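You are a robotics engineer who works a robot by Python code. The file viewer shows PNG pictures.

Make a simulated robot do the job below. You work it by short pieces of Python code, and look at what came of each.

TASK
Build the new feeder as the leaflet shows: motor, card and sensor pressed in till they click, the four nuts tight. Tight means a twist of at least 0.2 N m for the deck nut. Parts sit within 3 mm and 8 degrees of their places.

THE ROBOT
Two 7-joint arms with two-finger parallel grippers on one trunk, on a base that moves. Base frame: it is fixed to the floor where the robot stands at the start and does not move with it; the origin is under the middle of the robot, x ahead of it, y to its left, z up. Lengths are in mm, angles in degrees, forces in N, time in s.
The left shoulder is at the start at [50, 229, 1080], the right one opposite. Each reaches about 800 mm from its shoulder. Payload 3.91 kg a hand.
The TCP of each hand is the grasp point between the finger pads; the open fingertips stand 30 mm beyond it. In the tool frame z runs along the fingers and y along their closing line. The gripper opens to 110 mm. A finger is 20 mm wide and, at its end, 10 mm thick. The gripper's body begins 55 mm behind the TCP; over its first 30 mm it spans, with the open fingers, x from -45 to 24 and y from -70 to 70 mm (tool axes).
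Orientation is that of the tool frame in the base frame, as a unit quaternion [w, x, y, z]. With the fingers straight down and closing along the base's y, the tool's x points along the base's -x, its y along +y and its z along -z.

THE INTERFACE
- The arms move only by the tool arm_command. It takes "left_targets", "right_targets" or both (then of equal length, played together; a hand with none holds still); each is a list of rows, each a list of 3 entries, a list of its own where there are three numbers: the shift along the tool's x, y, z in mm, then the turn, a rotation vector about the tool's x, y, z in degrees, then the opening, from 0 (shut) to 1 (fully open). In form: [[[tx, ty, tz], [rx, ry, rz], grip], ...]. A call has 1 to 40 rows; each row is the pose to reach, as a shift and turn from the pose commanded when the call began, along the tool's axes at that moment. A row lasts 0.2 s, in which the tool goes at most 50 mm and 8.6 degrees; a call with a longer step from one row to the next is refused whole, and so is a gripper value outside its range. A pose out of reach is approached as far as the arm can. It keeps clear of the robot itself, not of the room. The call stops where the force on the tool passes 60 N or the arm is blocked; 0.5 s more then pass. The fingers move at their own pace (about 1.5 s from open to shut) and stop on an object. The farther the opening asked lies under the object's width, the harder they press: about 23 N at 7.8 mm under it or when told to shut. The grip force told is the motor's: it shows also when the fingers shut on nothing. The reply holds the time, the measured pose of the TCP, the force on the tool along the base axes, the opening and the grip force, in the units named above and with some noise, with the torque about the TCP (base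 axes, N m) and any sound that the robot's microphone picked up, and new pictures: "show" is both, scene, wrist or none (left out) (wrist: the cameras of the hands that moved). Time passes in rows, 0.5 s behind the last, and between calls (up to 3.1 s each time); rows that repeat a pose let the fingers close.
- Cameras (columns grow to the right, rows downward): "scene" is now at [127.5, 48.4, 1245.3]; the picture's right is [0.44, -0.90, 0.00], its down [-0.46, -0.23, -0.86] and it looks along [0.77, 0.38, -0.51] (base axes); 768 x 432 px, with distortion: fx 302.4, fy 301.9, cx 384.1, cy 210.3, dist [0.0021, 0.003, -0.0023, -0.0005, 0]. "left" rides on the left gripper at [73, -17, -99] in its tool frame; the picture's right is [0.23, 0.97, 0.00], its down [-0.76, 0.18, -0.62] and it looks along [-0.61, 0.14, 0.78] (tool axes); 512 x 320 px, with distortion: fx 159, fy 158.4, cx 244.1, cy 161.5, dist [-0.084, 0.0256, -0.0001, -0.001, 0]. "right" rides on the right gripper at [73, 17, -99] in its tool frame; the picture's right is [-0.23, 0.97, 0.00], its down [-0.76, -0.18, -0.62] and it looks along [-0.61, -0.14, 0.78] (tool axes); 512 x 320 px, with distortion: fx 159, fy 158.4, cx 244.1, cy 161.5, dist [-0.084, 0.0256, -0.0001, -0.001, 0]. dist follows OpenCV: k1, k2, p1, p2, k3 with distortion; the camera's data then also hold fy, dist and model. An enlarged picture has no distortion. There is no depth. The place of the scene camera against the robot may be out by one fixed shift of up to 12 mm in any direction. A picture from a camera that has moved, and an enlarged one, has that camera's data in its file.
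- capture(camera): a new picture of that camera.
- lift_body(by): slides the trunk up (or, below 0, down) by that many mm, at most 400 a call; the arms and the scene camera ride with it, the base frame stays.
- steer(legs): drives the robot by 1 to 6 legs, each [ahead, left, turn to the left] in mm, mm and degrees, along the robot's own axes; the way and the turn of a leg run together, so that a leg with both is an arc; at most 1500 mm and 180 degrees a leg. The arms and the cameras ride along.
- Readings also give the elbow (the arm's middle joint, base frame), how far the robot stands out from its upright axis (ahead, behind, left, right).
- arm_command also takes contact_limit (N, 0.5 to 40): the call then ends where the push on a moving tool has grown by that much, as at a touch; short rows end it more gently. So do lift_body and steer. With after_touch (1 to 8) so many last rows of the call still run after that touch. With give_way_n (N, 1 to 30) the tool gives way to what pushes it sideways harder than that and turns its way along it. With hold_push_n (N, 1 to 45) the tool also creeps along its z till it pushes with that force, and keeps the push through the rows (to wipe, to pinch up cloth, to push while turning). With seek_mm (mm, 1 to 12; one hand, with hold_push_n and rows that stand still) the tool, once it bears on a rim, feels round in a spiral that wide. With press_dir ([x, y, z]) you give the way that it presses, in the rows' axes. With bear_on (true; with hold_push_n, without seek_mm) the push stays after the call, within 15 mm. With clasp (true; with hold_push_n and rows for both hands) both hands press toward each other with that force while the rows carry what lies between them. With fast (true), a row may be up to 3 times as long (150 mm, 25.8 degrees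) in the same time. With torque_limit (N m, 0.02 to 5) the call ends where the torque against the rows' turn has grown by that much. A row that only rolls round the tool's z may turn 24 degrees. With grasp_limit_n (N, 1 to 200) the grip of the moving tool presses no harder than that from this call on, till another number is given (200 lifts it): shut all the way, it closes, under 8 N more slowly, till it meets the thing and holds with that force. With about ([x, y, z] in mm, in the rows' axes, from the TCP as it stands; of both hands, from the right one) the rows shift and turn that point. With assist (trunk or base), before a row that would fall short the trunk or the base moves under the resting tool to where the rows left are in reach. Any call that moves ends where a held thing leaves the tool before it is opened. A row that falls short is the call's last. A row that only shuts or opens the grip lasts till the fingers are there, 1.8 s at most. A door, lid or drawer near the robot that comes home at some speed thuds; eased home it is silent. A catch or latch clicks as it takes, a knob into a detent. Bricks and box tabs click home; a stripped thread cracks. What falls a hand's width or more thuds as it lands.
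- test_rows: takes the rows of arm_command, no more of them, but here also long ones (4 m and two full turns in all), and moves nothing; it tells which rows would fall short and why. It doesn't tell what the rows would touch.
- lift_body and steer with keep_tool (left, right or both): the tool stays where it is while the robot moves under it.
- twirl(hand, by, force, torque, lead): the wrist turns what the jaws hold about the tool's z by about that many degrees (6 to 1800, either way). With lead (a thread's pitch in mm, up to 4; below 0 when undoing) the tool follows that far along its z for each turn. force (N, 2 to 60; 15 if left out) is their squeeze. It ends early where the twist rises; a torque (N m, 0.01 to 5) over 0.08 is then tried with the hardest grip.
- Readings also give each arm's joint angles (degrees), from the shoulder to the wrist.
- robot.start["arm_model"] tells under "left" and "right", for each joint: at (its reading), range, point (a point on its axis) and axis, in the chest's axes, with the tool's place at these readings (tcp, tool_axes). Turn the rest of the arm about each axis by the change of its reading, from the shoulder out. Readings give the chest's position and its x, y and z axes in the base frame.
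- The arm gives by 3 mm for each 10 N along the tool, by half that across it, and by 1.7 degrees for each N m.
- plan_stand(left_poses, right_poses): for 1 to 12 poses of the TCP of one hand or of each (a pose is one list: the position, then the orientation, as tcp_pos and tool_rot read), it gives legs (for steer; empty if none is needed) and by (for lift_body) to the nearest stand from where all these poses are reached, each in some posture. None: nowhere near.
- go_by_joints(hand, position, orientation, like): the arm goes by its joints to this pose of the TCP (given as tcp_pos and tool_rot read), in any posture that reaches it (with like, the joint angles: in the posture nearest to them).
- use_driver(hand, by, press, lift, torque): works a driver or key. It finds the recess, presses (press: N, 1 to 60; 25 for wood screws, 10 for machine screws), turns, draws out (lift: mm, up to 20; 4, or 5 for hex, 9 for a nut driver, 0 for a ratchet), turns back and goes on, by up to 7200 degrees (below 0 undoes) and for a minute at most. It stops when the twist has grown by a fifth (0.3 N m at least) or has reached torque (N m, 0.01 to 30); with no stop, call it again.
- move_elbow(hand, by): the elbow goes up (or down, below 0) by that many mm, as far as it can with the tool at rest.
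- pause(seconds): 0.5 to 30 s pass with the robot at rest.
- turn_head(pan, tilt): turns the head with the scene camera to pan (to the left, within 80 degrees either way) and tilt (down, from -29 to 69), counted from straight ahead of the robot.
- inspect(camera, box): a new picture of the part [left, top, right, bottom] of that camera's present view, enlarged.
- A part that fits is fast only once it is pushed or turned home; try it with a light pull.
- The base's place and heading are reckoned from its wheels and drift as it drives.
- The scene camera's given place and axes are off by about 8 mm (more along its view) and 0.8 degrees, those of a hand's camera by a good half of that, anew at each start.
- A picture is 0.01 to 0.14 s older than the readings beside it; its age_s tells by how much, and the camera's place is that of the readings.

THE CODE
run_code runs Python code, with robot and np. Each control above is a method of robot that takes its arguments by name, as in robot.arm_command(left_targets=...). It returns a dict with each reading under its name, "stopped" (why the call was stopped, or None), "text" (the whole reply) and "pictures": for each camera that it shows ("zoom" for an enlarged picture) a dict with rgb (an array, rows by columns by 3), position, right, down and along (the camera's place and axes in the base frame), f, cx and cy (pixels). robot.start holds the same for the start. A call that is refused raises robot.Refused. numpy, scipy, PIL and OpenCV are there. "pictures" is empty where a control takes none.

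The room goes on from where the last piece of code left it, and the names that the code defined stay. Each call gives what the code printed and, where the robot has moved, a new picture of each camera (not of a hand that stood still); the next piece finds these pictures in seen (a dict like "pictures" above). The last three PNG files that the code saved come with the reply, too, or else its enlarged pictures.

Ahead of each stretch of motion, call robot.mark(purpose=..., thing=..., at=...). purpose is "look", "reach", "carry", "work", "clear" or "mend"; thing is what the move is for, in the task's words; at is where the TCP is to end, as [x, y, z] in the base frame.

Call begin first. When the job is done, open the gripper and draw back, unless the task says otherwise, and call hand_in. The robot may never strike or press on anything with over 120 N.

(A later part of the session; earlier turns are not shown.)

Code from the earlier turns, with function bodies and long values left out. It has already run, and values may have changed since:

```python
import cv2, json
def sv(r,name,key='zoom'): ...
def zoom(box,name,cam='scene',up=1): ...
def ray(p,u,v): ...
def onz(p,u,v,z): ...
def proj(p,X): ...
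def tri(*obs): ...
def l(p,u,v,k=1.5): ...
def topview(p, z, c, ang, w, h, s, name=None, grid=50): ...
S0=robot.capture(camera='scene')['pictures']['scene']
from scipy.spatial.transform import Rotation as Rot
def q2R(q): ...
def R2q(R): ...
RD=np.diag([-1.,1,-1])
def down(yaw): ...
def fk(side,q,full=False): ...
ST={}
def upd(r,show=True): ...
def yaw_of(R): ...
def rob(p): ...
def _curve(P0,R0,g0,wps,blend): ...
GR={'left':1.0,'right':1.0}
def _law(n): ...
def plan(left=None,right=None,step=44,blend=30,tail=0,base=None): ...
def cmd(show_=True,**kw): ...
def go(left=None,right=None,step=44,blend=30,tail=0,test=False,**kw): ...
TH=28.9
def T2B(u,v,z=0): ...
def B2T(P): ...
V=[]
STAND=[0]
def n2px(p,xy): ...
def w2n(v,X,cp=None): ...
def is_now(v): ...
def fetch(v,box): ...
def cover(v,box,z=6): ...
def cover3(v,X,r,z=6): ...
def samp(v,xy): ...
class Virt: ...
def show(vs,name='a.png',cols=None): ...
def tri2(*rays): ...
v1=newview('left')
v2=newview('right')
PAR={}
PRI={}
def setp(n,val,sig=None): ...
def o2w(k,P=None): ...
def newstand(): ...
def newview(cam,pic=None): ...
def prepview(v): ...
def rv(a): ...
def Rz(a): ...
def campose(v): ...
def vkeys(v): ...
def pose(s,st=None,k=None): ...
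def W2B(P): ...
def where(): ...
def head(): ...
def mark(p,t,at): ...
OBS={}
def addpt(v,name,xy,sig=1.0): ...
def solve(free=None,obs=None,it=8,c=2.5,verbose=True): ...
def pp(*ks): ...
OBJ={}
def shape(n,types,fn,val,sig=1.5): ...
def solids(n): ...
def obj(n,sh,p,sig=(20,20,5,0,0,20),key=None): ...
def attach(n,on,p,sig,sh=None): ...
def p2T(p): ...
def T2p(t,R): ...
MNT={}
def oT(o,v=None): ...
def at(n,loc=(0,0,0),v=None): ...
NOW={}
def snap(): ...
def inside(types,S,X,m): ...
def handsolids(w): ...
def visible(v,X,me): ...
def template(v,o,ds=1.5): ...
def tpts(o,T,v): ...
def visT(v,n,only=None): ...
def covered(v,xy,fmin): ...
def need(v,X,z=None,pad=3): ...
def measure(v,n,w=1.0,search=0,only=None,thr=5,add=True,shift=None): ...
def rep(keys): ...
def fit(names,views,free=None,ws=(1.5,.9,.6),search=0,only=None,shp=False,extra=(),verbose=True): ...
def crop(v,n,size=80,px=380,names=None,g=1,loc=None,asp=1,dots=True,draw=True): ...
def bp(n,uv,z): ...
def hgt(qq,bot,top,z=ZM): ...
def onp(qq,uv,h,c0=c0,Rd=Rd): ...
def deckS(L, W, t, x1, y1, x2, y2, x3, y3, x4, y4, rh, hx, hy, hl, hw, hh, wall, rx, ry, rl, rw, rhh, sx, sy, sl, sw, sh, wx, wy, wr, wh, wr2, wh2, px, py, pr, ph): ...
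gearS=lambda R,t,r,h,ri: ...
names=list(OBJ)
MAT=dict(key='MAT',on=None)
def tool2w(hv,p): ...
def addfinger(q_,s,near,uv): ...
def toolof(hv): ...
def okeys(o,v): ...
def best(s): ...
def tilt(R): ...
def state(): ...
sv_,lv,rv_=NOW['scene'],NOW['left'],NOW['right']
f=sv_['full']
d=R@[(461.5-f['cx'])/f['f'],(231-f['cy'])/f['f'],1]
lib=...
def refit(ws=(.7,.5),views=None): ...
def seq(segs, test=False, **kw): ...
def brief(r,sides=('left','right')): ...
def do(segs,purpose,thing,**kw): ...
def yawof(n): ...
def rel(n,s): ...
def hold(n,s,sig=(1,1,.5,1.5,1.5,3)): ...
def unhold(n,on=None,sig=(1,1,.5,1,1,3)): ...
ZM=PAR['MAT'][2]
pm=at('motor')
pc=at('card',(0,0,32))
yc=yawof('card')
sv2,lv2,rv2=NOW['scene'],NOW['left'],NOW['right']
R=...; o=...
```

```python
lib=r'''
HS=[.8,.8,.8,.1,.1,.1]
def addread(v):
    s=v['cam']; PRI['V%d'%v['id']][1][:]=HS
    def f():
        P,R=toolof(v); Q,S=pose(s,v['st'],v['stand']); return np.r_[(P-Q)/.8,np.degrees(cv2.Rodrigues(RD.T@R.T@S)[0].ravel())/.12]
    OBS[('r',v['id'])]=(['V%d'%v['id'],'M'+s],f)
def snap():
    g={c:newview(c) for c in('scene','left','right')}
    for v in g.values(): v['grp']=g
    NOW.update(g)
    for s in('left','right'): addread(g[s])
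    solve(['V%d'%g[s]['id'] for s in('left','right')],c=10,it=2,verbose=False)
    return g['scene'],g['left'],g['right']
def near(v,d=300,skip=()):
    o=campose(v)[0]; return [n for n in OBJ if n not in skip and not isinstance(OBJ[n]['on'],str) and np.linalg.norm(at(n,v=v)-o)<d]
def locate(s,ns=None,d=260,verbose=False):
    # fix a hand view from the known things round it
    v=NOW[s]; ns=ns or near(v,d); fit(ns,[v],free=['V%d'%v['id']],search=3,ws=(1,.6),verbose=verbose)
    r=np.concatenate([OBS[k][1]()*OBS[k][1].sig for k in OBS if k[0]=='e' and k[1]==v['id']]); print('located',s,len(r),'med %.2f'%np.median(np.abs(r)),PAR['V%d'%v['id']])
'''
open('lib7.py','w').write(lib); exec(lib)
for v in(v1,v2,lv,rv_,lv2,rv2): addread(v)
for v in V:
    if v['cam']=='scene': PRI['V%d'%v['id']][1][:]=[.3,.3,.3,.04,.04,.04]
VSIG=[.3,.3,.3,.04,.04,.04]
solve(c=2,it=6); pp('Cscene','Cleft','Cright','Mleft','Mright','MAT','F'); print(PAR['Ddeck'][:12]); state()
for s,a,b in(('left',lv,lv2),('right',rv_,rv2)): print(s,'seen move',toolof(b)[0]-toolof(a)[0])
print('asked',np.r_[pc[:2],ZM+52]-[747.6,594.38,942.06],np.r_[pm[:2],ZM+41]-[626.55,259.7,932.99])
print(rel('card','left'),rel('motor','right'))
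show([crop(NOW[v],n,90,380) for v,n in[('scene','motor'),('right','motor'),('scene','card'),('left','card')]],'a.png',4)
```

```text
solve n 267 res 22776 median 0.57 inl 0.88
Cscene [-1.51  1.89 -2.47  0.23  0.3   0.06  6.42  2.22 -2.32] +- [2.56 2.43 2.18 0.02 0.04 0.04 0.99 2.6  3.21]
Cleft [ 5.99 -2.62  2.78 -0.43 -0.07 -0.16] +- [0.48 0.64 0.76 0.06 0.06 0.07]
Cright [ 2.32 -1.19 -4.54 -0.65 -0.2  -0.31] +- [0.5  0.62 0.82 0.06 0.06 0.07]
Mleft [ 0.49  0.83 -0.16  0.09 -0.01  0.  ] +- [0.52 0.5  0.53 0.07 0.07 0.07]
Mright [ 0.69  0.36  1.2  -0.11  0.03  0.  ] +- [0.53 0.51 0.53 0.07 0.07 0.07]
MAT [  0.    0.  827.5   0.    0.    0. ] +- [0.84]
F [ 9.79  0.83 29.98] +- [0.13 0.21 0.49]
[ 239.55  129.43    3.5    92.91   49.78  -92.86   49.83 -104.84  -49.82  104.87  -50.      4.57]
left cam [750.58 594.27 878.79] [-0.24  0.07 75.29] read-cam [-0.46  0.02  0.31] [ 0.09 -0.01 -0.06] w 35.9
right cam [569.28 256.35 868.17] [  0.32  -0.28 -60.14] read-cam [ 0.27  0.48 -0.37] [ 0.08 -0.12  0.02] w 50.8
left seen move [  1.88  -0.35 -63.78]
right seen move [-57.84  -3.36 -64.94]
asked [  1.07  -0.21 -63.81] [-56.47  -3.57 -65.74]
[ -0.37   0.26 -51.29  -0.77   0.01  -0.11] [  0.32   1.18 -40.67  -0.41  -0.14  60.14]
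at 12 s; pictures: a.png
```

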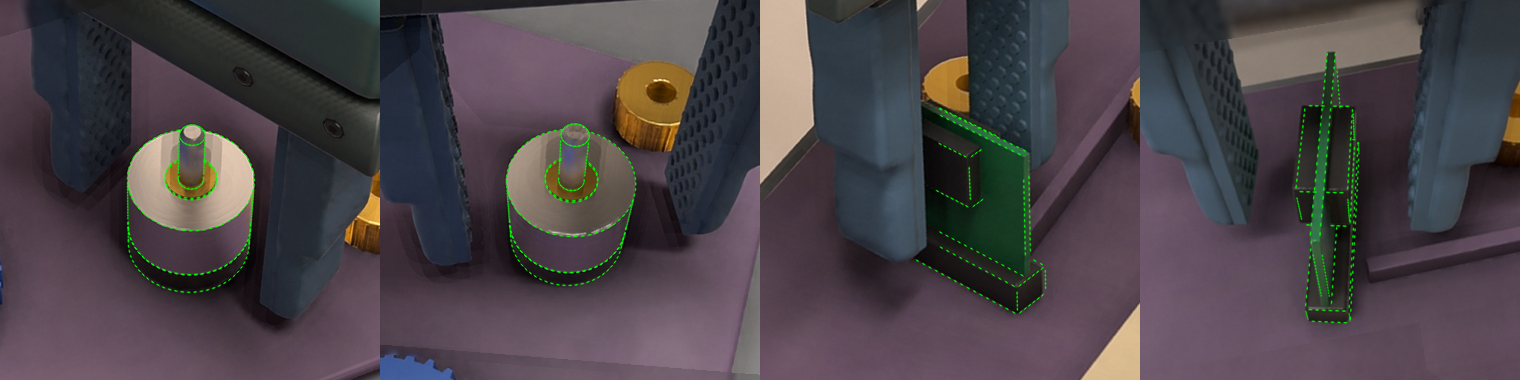

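```python
r=do([dict(left=0,right=0,n=2)],'reach','card and motor')
assert 7<r['left_grip_width']<12 and 26<r['right_grip_width']<31
locate('left',near(NOW['left'],260,('card',))); locate('right',near(NOW['right'],260,('motor',)))
for n,s in(('card','left'),('motor','right')):
    hold(n,s); PAR[OBJ[n]['key']][1 if n=='card' else 0]*=1; fit(n,[NOW[s],NOW['scene']],ws=(1.5,1,.6)); print(n,PAR[OBJ[n]['key']])
def robW(x,y,z):
    u,v,h=where(); return Rz(h)@[x,y,z]+[u,v,0]
Pl,Rl=best('left');Pr,Rr=best('right')
r=do([dict(left=[(Pl+[0,0,70],Rl,0),(robW(340,240,1000),down(10),0)],right=[(Pr+[0,0,85],Rr,0),(robW(340,-215,1000),down(-50),0)])],'carry','card and motor')
for n,s in(('card','left'),('motor','right')):
    fit(n,[NOW[s],NOW['scene']],ws=(1.5,1,.6)); print(n,PAR[OBJ[n]['key']])
show([crop(NOW[v],n,90,380) for v,n in[('scene','motor'),('right','motor'),('scene','card'),('left','card')]],'a.png',4)
```

```text
t 13.2 stopped: None []
  left P [750.13 594.29 879.1 ] F [-0.17  0.32  0.8 ] T [ 0.01 -0.02  0.  ] w 10.8 g 22.6 elbow z 1098.5
  right P [569.5  256.74 867.5 ] F [-0.14 -0.26  0.  ] T [-0.01 -0.02 -0.03] w 28.7 g 22.9 elbow z 1097.6
located left 883 med 0.09 [-0.69  0.97  0.3   0.02  0.02  0.01]
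located right 495 med 0.05 [-0.14 -0.21 -0.47 -0.11  0.02  0.05]
  v14 left Ocard_83 n181 found1.00 med0.15 in0.75
  v13 scene Ocard_83 n135 found0.95 med0.13 in0.89
card [ -0.43  -0.24 -51.07  -1.21   0.13  -0.49]
  v15 right Omotor_84 n215 found1.00 med0.09 in0.87
  v13 scene Omotor_84 n180 found0.97 med0.07 in0.84
motor [  0.29  -0.13 -40.22  -0.48  -0.2   61.33]
t 16.1 stopped: None []
  left P [548.96 604.82 999.2 ] F [-0.46 -0.21 -0.7 ] T [ 0.03  0.01 -0.03] w 10.8 g 22.6 elbow z 1135.7
  right P [ 548.24  151.4  1000.  ] F [-0.12  1.44 -1.1 ] T [0.   0.02 0.02] w 28.7 g 23.1 elbow z 1136.8
  v17 left Ocard_83 n172 found0.93 med0.10 in0.80
  v16 scene Ocard_83 n140 found0.99 med0.29 in0.41
card [ -0.65   0.25 -50.53  -0.37   0.23  -0.34]
  v18 right Omotor_84 n213 found0.99 med0.11 in0.88
  v16 scene Omotor_84 n193 found0.98 med0.29 in0.36
motor [  0.72  -0.28 -40.82  -0.68  -0.5   62.5 ]
at 16 s; pictures: scene, right, left, a.png
```

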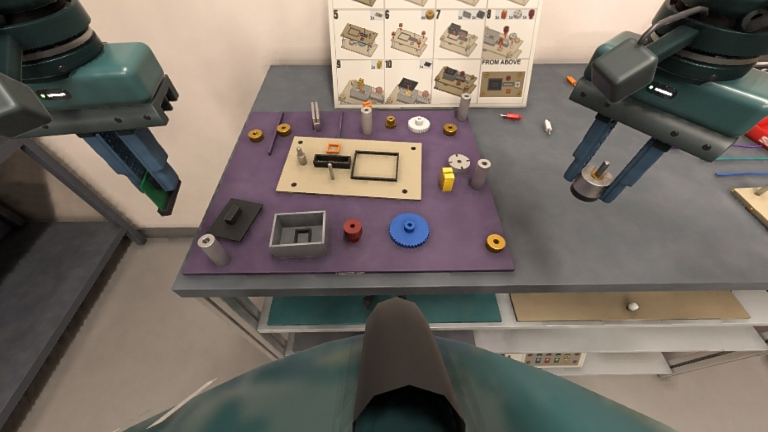

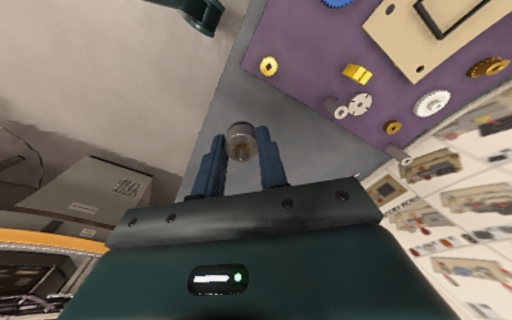

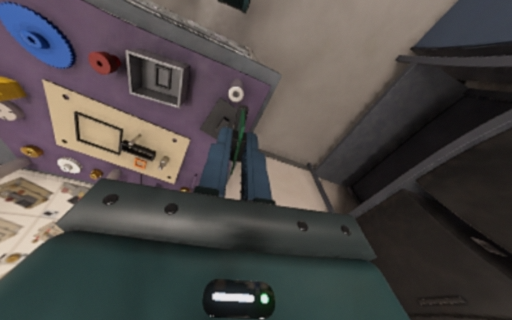

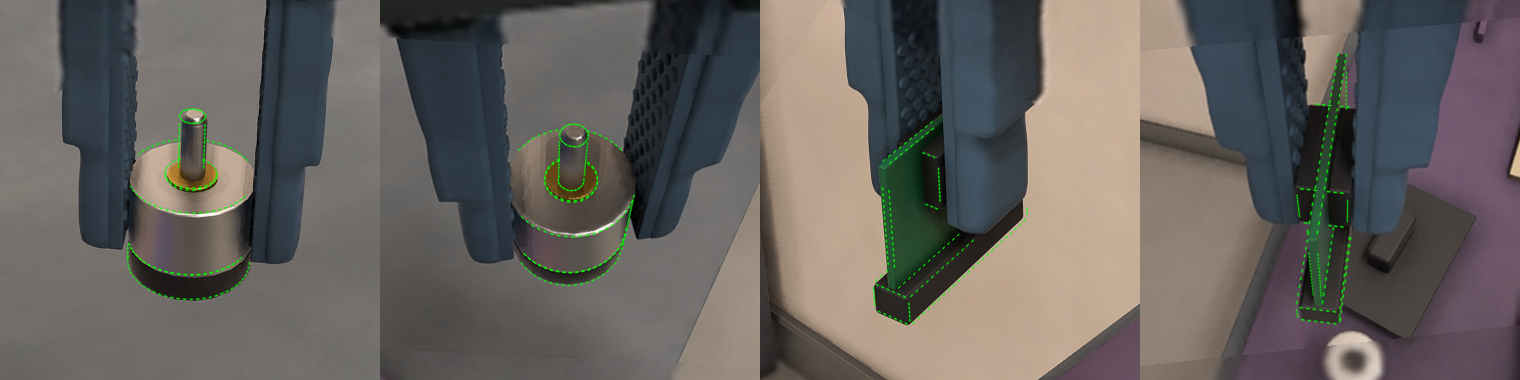

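```python
for s in('left','right'): locate(s,d=380)
for n,s in(('card','left'),('motor','right')):
    fit(n,[NOW[s],NOW['scene']],ws=(1.2,.8,.5),shp=True,extra=['V%d'%NOW[s]['id']]); print(n,PAR[OBJ[n]['key']],PAR['D'+n])
solve(c=2,it=4); pp('Cscene','Cleft','Cright','Mleft','Mright','MAT'); state()
show([crop(NOW[v],n,70,750,g=.6) for v,n in[('scene','card'),('left','card')]],'a.png')
```

```text
located left 1136 med 0.08 [ 0.63 -0.18  0.6  -0.08  0.   -0.03]
located right 760 med 0.12 [-0.36  0.57  0.3   0.11 -0.1  -0.08]
  v17 left Ocard_83 n177 found0.98 med0.09 in0.86
  v16 scene Ocard_83 n139 found0.99 med0.14 in0.71
card [ -0.43   0.11 -50.77  -0.59  -0.1   -0.27] [49.43 10.15  8.23 47.68  1.87 43.57 22.01 10.63 25.24 39.63]
  v18 right Omotor_84 n214 found1.00 med0.09 in0.89
  v16 scene Omotor_84 n195 found0.99 med0.08 in0.79
motor [  0.34  -0.13 -40.22  -0.48  -0.28  61.24] [14.89 25.61 14.82  7.42  2.94 42.23  6.05]
solve n 315 res 27125 median 0.59 inl 0.87
Cscene [-1.5   1.97 -2.44  0.23  0.31  0.04  6.62  2.23 -2.44] +- [2.55 2.42 2.17 0.02 0.04 0.04 0.93 2.57 3.17]
Cleft [ 5.93 -2.62  2.99 -0.45 -0.06 -0.17] +- [0.39 0.45 0.48 0.05 0.05 0.05]
Cright [ 2.19 -1.18 -4.37 -0.64 -0.18 -0.31] +- [0.42 0.46 0.5  0.05 0.05 0.06]
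Mleft [ 0.59  0.74 -0.2   0.1  -0.03  0.02] +- [0.42 0.41 0.43 0.06 0.06 0.06]
Mright [ 0.73  0.51  1.27 -0.13  0.03  0.01] +- [0.43 0.43 0.43 0.06 0.06 0.06]
MAT [  0.     0.   827.51   0.     0.     0.  ] +- [0.43]
left cam [549.01 604.79 999.61] [ 0.3  -0.08 10.01] read-cam [-0.05  0.03 -0.41] [-0.09 -0.07 -0.11] w 10.8
right cam [547.74 151.51 999.13] [  0.23   0.11 -49.67] read-cam [ 0.5  -0.12  0.87] [ 0.  -0.  -0.1] w 28.7
at 16 s; pictures: a.png
```

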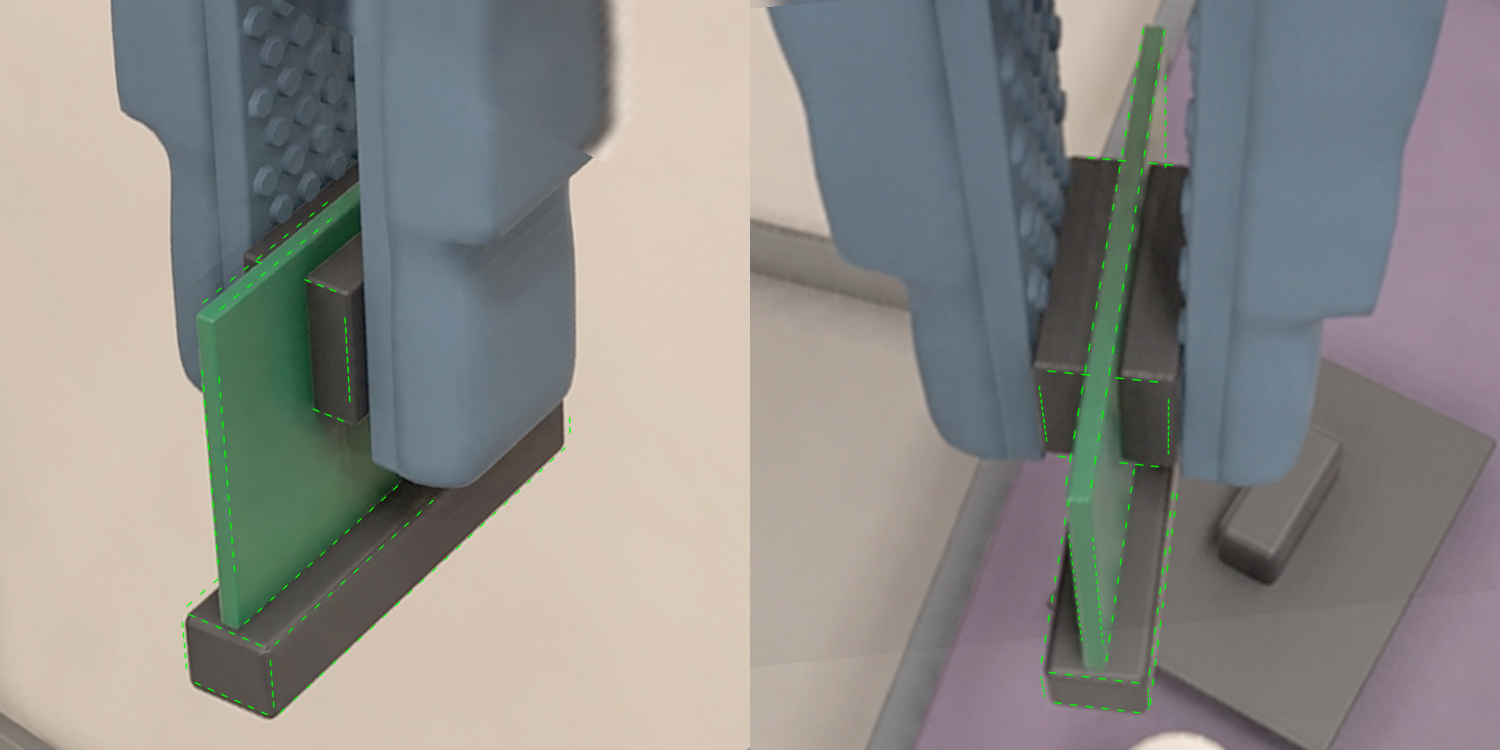

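```python
PAR['Dcard'][:]=[49.8,9.9,8.1,47.8,1.85,43.8,23,11.8,25.2,39.7]; PRI['Dcard']=(PAR['Dcard'].copy(),np.full(10,.2))
fit('card',[NOW['left'],NOW['scene']],ws=(.8,.5),extra=['V%d'%NOW['left']['id']]); print(PAR[OBJ['card']['key']])
v=NOW['right']; cover(v,[0,120,200,320],2.5)
p0=robot.start['pictures']['right']
show([Virt(v,[400,-800,800],1500,760,.8).im,cv2.resize(p0['rgb'][:,:400],(760,608))],'a.png')
for uv in[(10,130),(108,172),(60,230),(110,250),(20,290)]: print(uv,B2T(onz(p0,*uv,760)))
```

```text
v17 left Ocard_83 n172 found0.97 med0.10 in0.81
  v16 scene Ocard_83 n138 found0.99 med0.10 in0.74
[ -0.25   0.01 -51.29  -0.71   0.15  -0.23]
(10, 130) [ -96.94 -922.49  760.  ]
(108, 172) [ 162.16 -890.7   760.  ]
(60, 230) [  136.56 -1584.67   760.  ]
(110, 250) [  426.72 -1664.42   760.  ]
(20, 290) [  182.18 -3324.2    760.  ]
at 16 s; pictures: a.png
```

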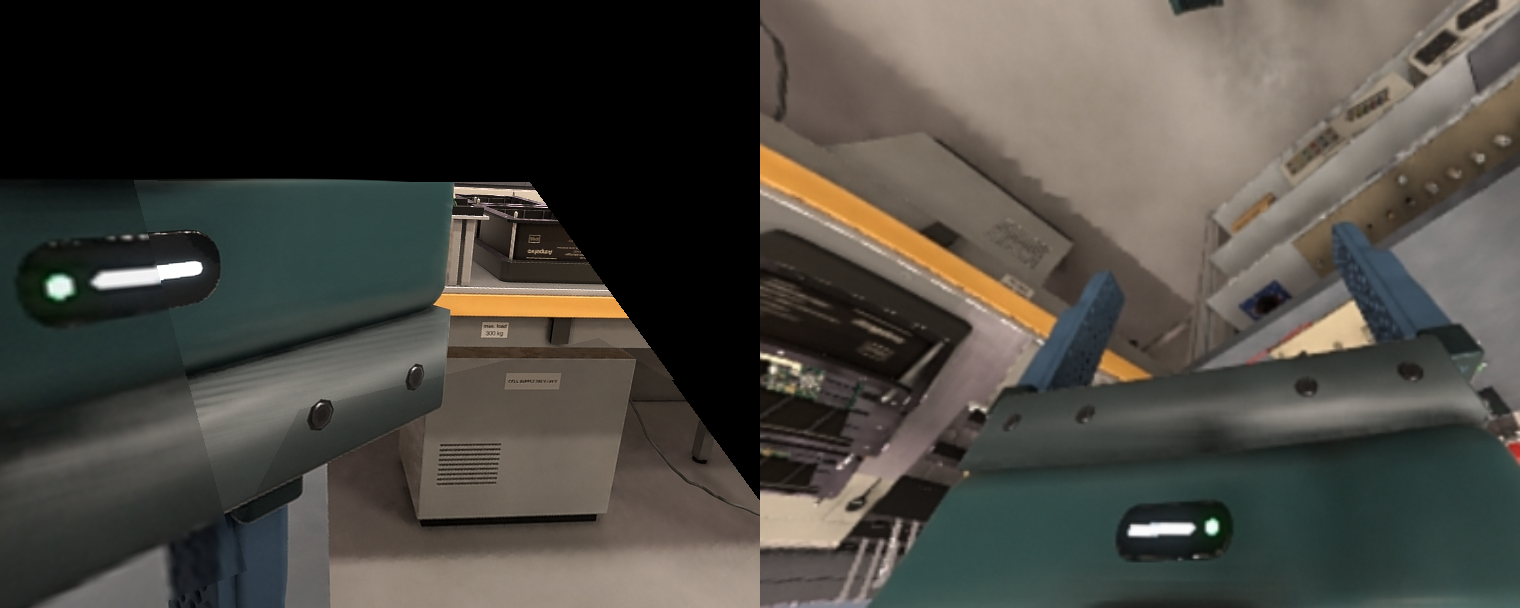

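```python
q_=Virt(v,[400,-800,800],1500,760,.8)
def r0(p,u,w):
    o,d=ray(p,u,w); return B2T(o),B2T(d)
def x2(a,b):
    A=np.array([a[1][1:],-b[1][1:]]).T; t=np.linalg.solve(A,(b[0]-a[0])[1:]); return a[0]+a[1]*t[0],b[0]+b[1]*t[1]
print('bench top edge',x2(r0(p0,(900-760)/1.9,250/1.9),q_.ray(520,294)),x2(r0(S0,700,268),q_.ray(520,294)))
print('box corner',tri2(r0(p0,(972-760)/1.9,325/1.9),q_.ray(497,262)),'cabinet',tri2(r0(p0,(1073-760)/1.9,243/1.9),q_.ray(419,518)))
for uv in[(515,213),(460,213),(485,205)]:
    o,d=q_.ray(*uv); print(uv,[o+d*(vv-o[1])/d[1] for vv in(-750,-850)])
print(ST['stands out'])
```

```text
bench top edge (array([  74.66, -657.14,  865.18]), array([ 172.94, -657.14,  865.18])) (array([ 517.98, -598.04,  880.94]), array([ 195.83, -598.04,  880.94]))
box corner (array([ 199.69, -671.91,  908.75]), [16.61, 16.61]) cabinet (array([  217.28, -1085.8 ,    71.67]), [6.15, 6.15])
(515, 213) [array([ 165.75, -750.  ,  993.67]), array([ 129.97, -850.  ,  982.75])]
(460, 213) [array([ 268.36, -750.  ,  989.76]), array([ 243.13, -850.  ,  978.44])]
(485, 205) [array([ 223.5, -750. , 1005.9]), array([ 193.66, -850.  ,  996.24])]
[399.0, 295.0, 555.0, 544.0]
at 16 s; pictures: none, as the robot has not moved
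```

```python
def drive(u,v,purpose,thing,side='left',h=0):
    u0,v0_,h0=where(); dh=h-h0; d=Rz(-h0-dh/2)@[u-u0,v-v0_,0]
    P=best(side)[0]; mark(purpose,thing,P+[u-u0,v-v0_,0])
    r=upd(robot.steer(legs=[[float(d[0]),float(d[1]),float(dh)]]),False); newstand(); brief(r); snap(); print('at',where(),r['stands out']); return r
r=drive(240,-200,'carry','card and motor')
sv_=NOW['scene']; CH=np.array([600,-333,850.]); cover3(sv_,[CH+[0,90,0],CH-[0,90,0]],75)
show([Virt(sv_,CH,300,1400,.65)],'a.png')
```

```text
t 22.4 stopped: stopped in leg 1: the robot was blocked (the scanner: something stands in the base's way); the commanded pose is now the measured one ['stops so far: 1', "stopped in leg 1: the robot was blocked (the scanner: something stands in the base's way); the commanded pose is now the measured one"]
  left P [559.06 416.6  998.6 ] F [-1.11 -0.98  0.1 ] T [-0.02 -0.04  0.01] w 10.8 g 23.2 elbow z 1134.6
  right P [560.39 -37.04 999.3 ] F [-0.31  0.06 -1.5 ] T [ 0.   -0.01  0.01] w 28.7 g 22.9 elbow z 1134.4
at [217.62 174.68   0.  ] [400.0, 295.0, 555.0, 544.0]
at 22 s; pictures: scene, right, left, a.png
```

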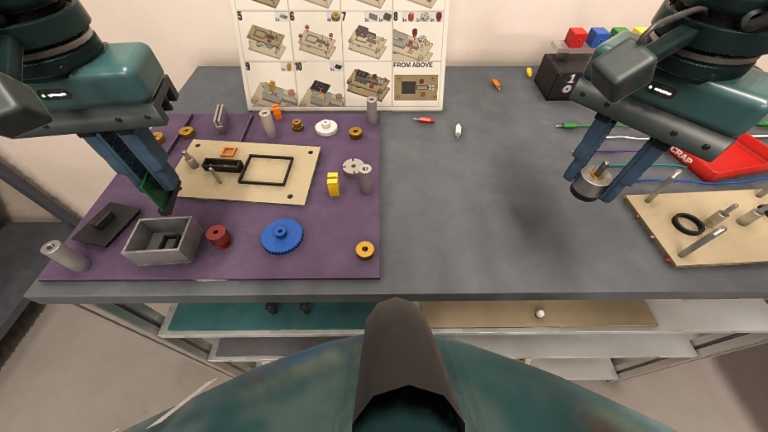

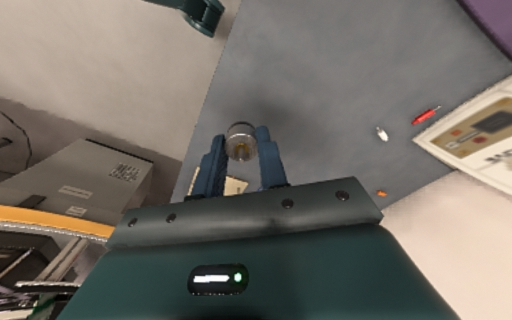

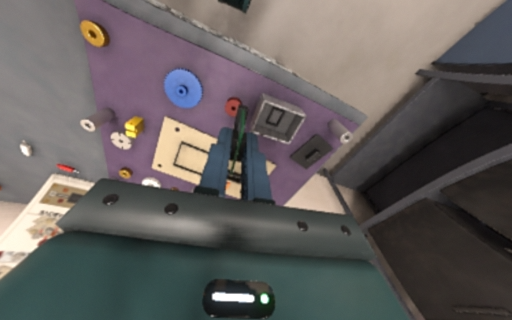

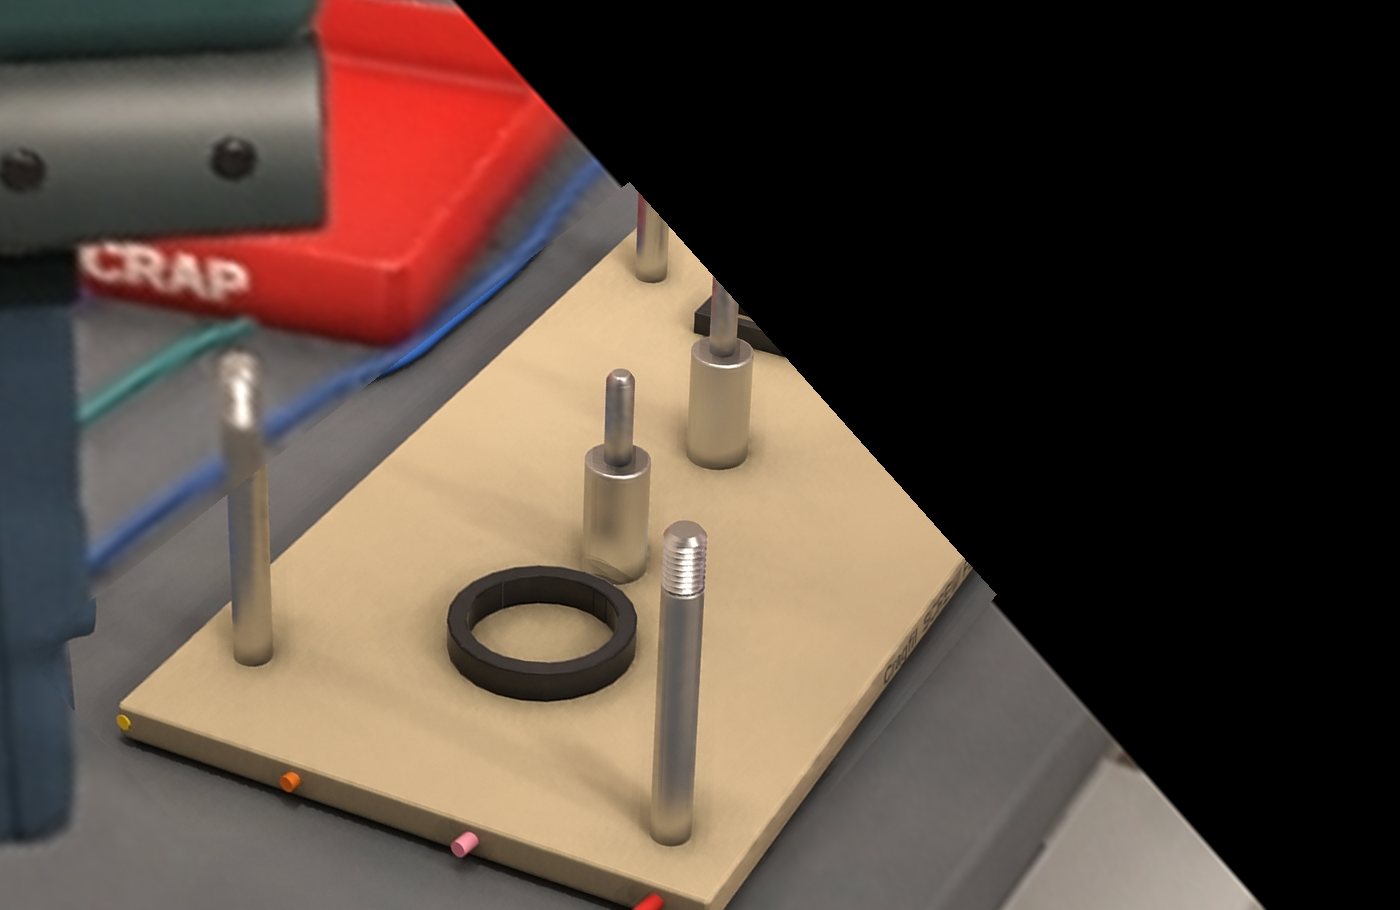

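```python
sv_=NOW['scene']; fit(['deck','hopper','blue','n4','red'],[sv_],free=['S%d'%STAND[0]],search=6,ws=(1,.6)); pp('S2'); print(where())
v=NOW['right']; cover(v,[0,0,260,200],2.5); cover(NOW['left'],[130,0,330,80],2.5)
q1=Virt(v,[300,-150,0],1700,800,1,up=np.array([1,0,0.])); q2=Virt(NOW['left'],[450,300,0],1000,700,1,up=np.array([1,0,0.]))
for q_ in(q1,q2):
    for u in(400,450,500): q_.line([[u,vv,0] for vv in range(-500,700,50)])
show([q1,q2],'a.png')
for uv in[(100,302),(380,300),(700,298)]:
    o,R=campose(sv_); f=sv_['full']; d=R@[(uv[0]-f['cx'])/f['f'],(uv[1]-6-f['cy'])/f['f'],1]; print(o+d*(824-o[2])/d[2])
```

```text
v19 scene Odeck_31 n1039 found0.98 med0.08 in0.92
  v19 scene Ohopper_65 n458 found0.97 med0.07 in0.87
  v19 scene Oblue_51 n81 found0.98 med0.07 in0.95
  v19 scene On4_45 n117 found1.00 med0.11 in0.85
  v19 scene Ored_55 n147 found1.00 med0.07 in0.95
S2 [-0.7   2.7  -0.06] +- [0.05 0.03 0.01]
[218.31 177.39  -0.06]
[496.92 553.87 824.  ]
[500.34 187.81 824.  ]
[ 503.92 -237.52  824.  ]
at 22 s; pictures: a.png
```

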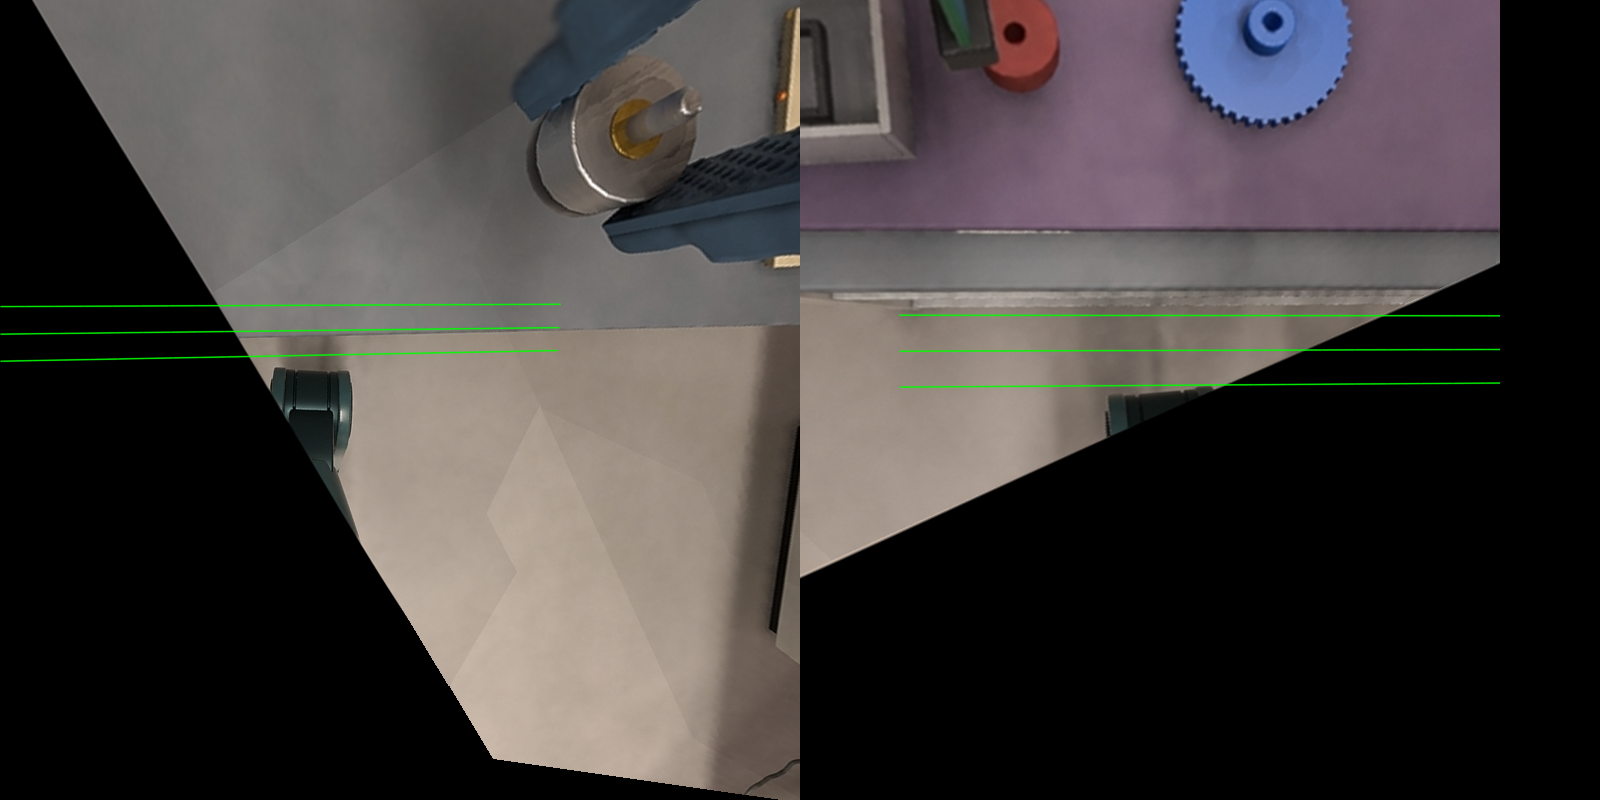

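```python
r=drive(206,-205,'carry','card and motor',h=0.4)
sv_=NOW['scene']; CH=np.array([605,-333,860.]); cover3(sv_,[CH+[0,80,0],CH-[0,80,0]],80)
qc=Virt(sv_,CH,300,1400,.7); show([qc],'a.png')
```

```text
t 26.4 stopped: None ['stops so far: 1']
  left P [546.03  30.21 998.1 ] F [ 0.29 -0.5  -0.5 ] T [-0.02  0.01  0.  ] w 10.8 g 22.4 elbow z 1132.6
  right P [ 551.69 -423.22  999.6 ] F [ 0.21  0.8  -0.4 ] T [-0.01  0.    0.02] w 28.7 g 23.1 elbow z 1135.5
at [ 207.78 -214.86    1.24] [400.0, 295.0, 556.0, 544.0]
at 26 s; pictures: scene, right, left, a.png
```

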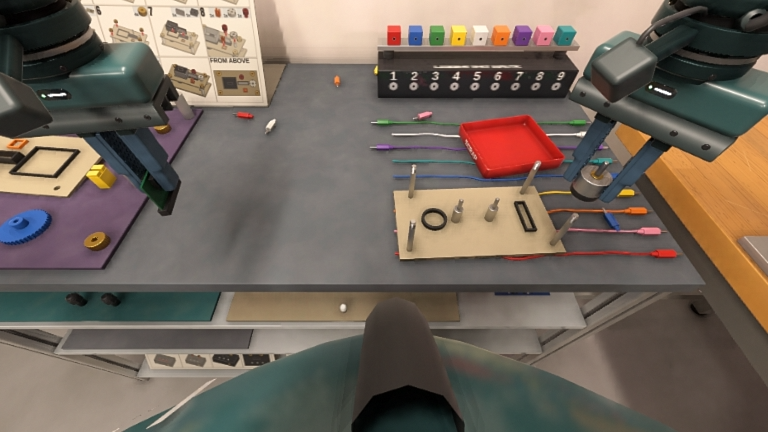

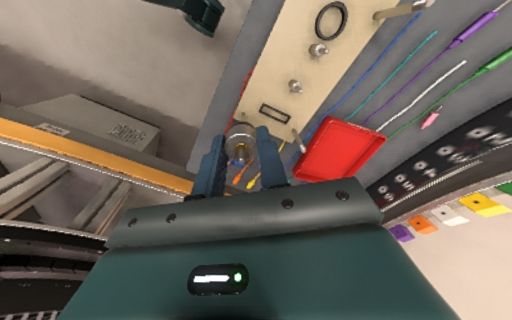

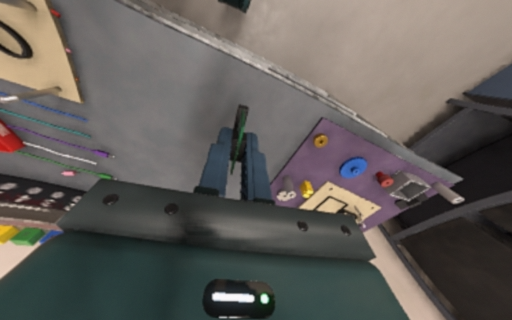

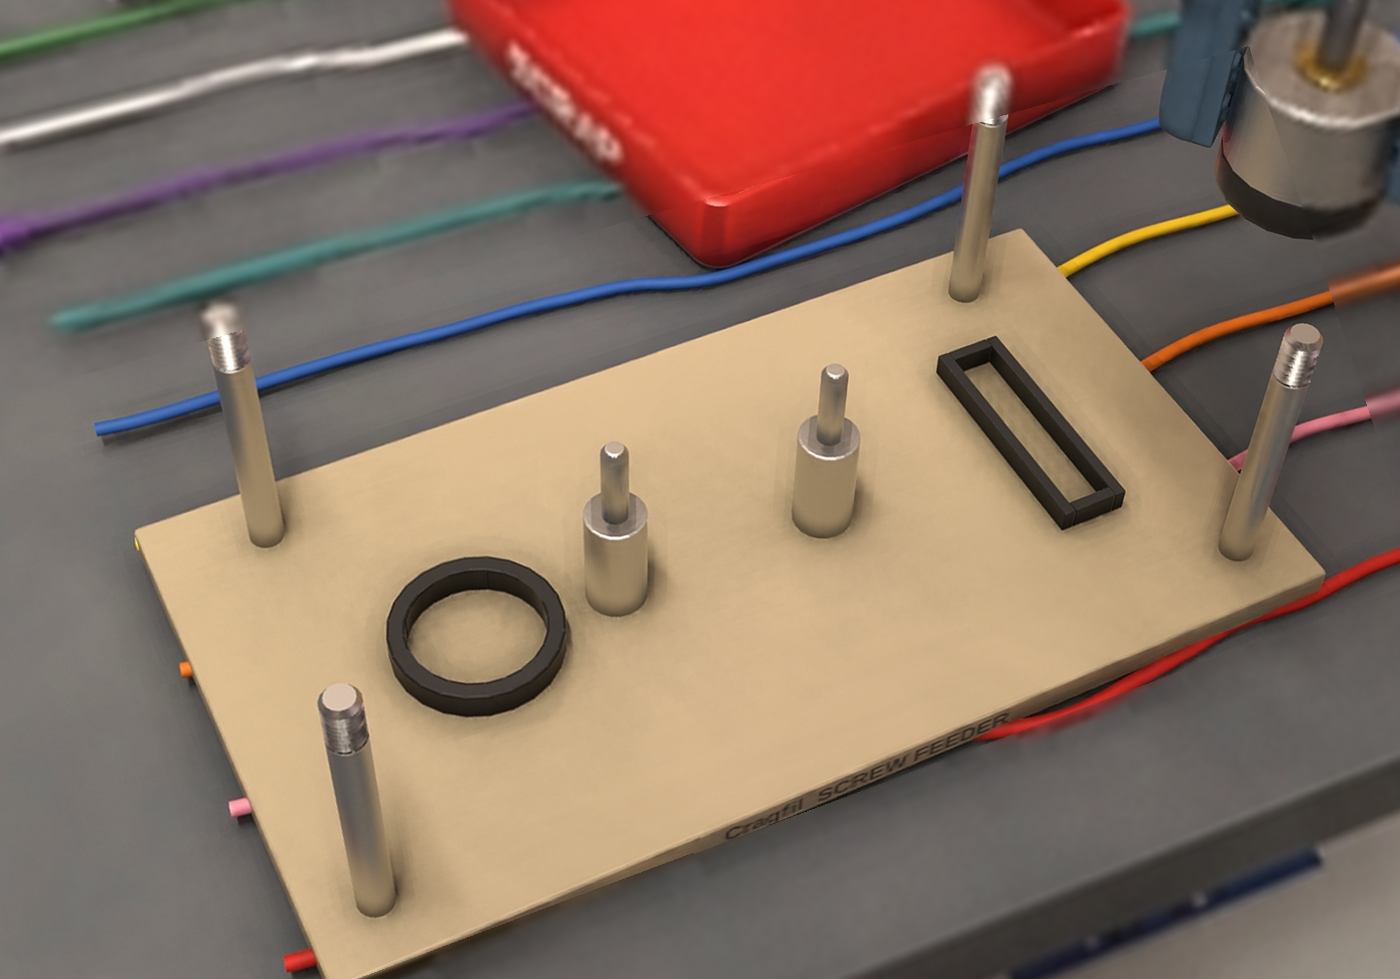

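```python
sk='S%d'%STAND[0]
fit(['deck','blue','n4'],[sv_],free=[sk],search=10,ws=(1,.6)); pp(sk); print(where())
def cz(z):
    return [qc.onz(*u,z) for u in[(136,528),(1022,229),(1325,571)]]
for z in(830,832,834): c=cz(z); print(z,np.linalg.norm(c[1]-c[0]),np.linalg.norm(c[2]-c[1]))
z=832.5; c=cz(z); c0=(c[0]+c[2])/2; ex=(c[1]-c[0])/np.linalg.norm(c[1]-c[0]); ych=np.degrees(np.arctan2(ex[1],ex[0])); Rc=Rz(ych); print(c0,ych)
f_=lambda u,h=0: onp(qc,u,h,c0,Rc)
print('studs',[f_(u) for u in[(266,533),(964,289),(1236,546),(376,900)]],'ring',f_((477,629),6),'posts',f_((616,592)),f_((822,513)),'slot',[f_(u,5) for u in[(937,355),(994,337),(1125,492),(1066,513)]])
for b,ts in[((376,900),[(340,697),(346,733)]),((1236,546),[(1302,335)]),((616,592),[(616,514),(615,449)]),((822,513),[(829,436),(834,370)])]:
    B=qc.onz(*b,z); print([tri2(qc.ray(*u),(B,np.array([0,0,1.]))) [0][2]-z for u in ts])
```

```text
v22 scene Odeck_31 n594 found0.91 med0.09 in0.93
  v22 scene Oblue_51 n83 found1.00 med0.09 in0.84
  v22 scene On4_45 n113 found0.99 med0.11 in0.89
S3 [-2.56  8.07 -0.26] +- [0.13 0.04 0.01]
[ 209.15 -209.27    1.04]
830 237.84577271825944 128.05734195275954
832 236.5788549297625 127.37522714107543
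834 235.3119371412656 126.6931123293913
[ 608.76 -337.99  832.5 ] -86.92453251858917
studs [array([-92.46,  49.58]), array([92.42, 50.63]), array([104.5 , -48.84]), array([-103.95,  -49.86])] ring [-61.55  -0.66] posts [-28.37  -0.01] [24.04  0.55] slot [array([71.15, 29.2 ]), array([86.96, 28.56]), array([ 87.55, -27.5 ]), array([ 71.8 , -27.01])]
[np.float64(68.25756206606593), np.float64(57.40739366463163)]
[np.float64(67.10923026758292)]
[np.float64(26.576108752854566), np.float64(47.080981660265365)]
[np.float64(26.04109163605483), np.float64(46.74144641576015)]
at 26 s; pictures: 231_zoom.png, 232_zoom.png
```

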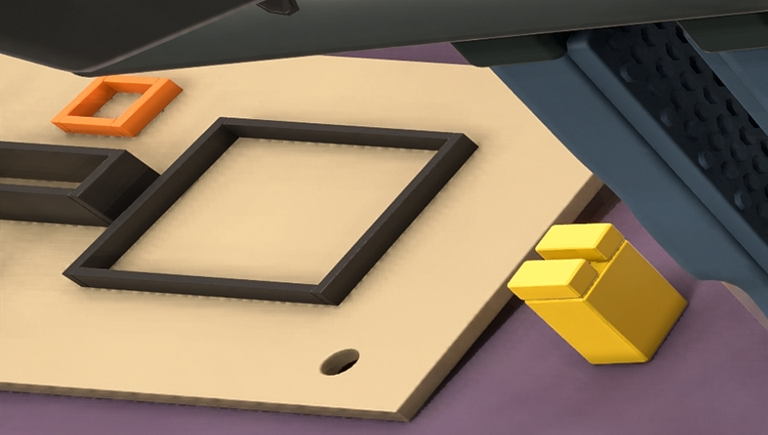

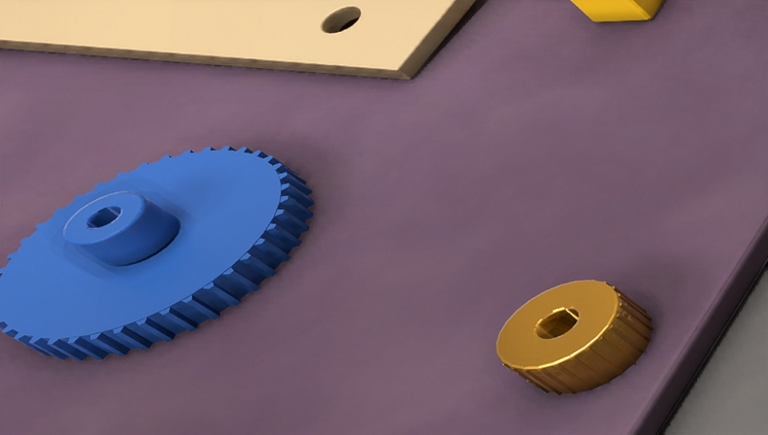

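```python
def chS(L,W,t,xb,xf,y,rs,hs,mx,my,ro,ri,rh,p1x,p1y,p2x,p2y,pr,ph,pr2,ph2,cx,cy,cw,cl,ch,wall):
    return [(0,0,-t,0,L,W)]+[(a,b,0,hs,rs,rs) for a,b in((-xb,y),(xb,y),(xf,-y),(-xf,-y))]+[(mx,my,0,rh,ro,ro),(mx,my,0,rh,ri,ri),
      (p1x,p1y,0,ph,pr,pr),(p1x,p1y,ph,ph2,pr2,pr2),(p2x,p2y,0,ph,pr,pr),(p2x,p2y,ph,ph2,pr2,pr2),(cx,cy,0,ch,cw,cl),(cx,cy,0,ch,cw-2*wall,cl-2*wall)]
shape('chassis','bccccchccccbr',chS,[239.5,129.5,6,93,105,50,4,67.3,-62,0,18.5,15.4,6,-28.5,0,24.2,0,7,26.5,3,46.3,80,0,16.2,56.5,5,2.8],[1,1,1,.15,.15,.15,.3,1.5,1.5,1,1,1,1.5,1.5,1,1.5,1,.5,1.5,.3,1.5,1.5,1,1,1,1.5,.5])
c=cz(830); obj('chassis','chassis',[*((c[0]+c[2])/2),0,0,ych],[20,20,5,.15,.15,20])
fit('chassis',[sv_],search=3,ws=(2,1.2,.8),shp=True)
for s in('left','right'): locate(s,['chassis'],verbose=True)
fit('chassis',[sv_,NOW['left'],NOW['right'],V[19]],ws=(1,.6),shp=True,extra=['V%d'%NOW[s]['id'] for s in('left','right')])
fit('motor',[sv_,NOW['right']],extra=['V%d'%NOW['right']['id']]); fit('card',[sv_,NOW['left']],extra=['V%d'%NOW['left']['id']])
solve(c=2,it=4); pp('Dchassis',OBJ['chassis']['key'],OBJ['motor']['key'],OBJ['card']['key'],'Cscene'); state()
show([crop(sv_,'chassis',290,1000,asp=.7),crop(NOW['right'],'chassis',260,540,asp=1.3)],'a.png')
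```

```text
v22 scene Ochassis_97 n1093 found1.00 med0.05 in0.94
  v23 left Ochassis_97 n216 found0.96 med0.17 in0.87
located left 216 med 0.17 [-1.13  0.43  0.6   0.01  0.05 -0.05]
  v24 right Ochassis_97 n857 found0.98 med0.08 in0.95
located right 857 med 0.08 [-1.04  0.05  0.17 -0.    0.   -0.01]
  v22 scene Ochassis_97 n1084 found1.00 med0.06 in0.91
  v23 left Ochassis_97 n218 found0.97 med0.10 in0.97
  v24 right Ochassis_97 n853 found0.99 med0.06 in0.95
  v19 scene Ochassis_97 n652 found0.97 med0.06 in0.85
  v22 scene Omotor_84 n195 found1.00 med0.08 in0.84
  v24 right Omotor_84 n213 found1.00 med0.08 in0.89
  v22 scene Ocard_83 n135 found0.97 med0.12 in0.71
  v23 left Ocard_83 n179 found0.99 med0.13 in0.75
solve n 390 res 33304 median 0.59 inl 0.87
Dchassis [240.11 129.51   7.22  92.98 104.99  50.04   3.95  67.85 -61.88   0.18  19.31  15.46   6.93 -28.38   0.13  24.13   0.19   6.95  26.94   2.95  46.54  80.21
   0.23  16.51  56.59   5.68   2.71] +- [0.21 0.13 0.1  0.07 0.09 0.05 0.02 0.11 0.07 0.05 0.03 0.04 0.06 0.06 0.06 0.07 0.07 0.02 0.08 0.03 0.13 0.1  0.09 0.09 0.13 0.12 0.06]
Ochassis_97 [ 611.14 -339.93  828.81   -0.04    0.04  -86.78] +- [0.67 0.56 0.46 0.03 0.04 0.05]
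Omotor_84 [  0.56  -0.19 -40.45  -0.48  -0.23  61.75] +- [0.27 0.17 0.37 0.08 0.11 2.54]
Ocard_83 [ -0.39   0.06 -51.14  -0.58  -0.05  -0.15] +- [0.24 0.13 0.36 0.07 0.12 0.08]
Cscene [-1.55  1.94 -2.36  0.23  0.3   0.05  6.33  2.04 -2.33] +- [2.55 2.42 2.17 0.02 0.03 0.04 0.89 2.57 3.16]
left cam [546.92  33.66 999.86] [ 0.3  -0.11 10.92] read-cam [ 0.94  0.23 -1.76] [-0.08  0.08  0.05] w 10.8
right cam [ 552.17 -419.14  999.42] [  0.15   0.1  -49.04] read-cam [-0.23 -0.42  0.18] [-0.    0.07 -0.04] w 28.7
at 26 s; pictures: a.png
```

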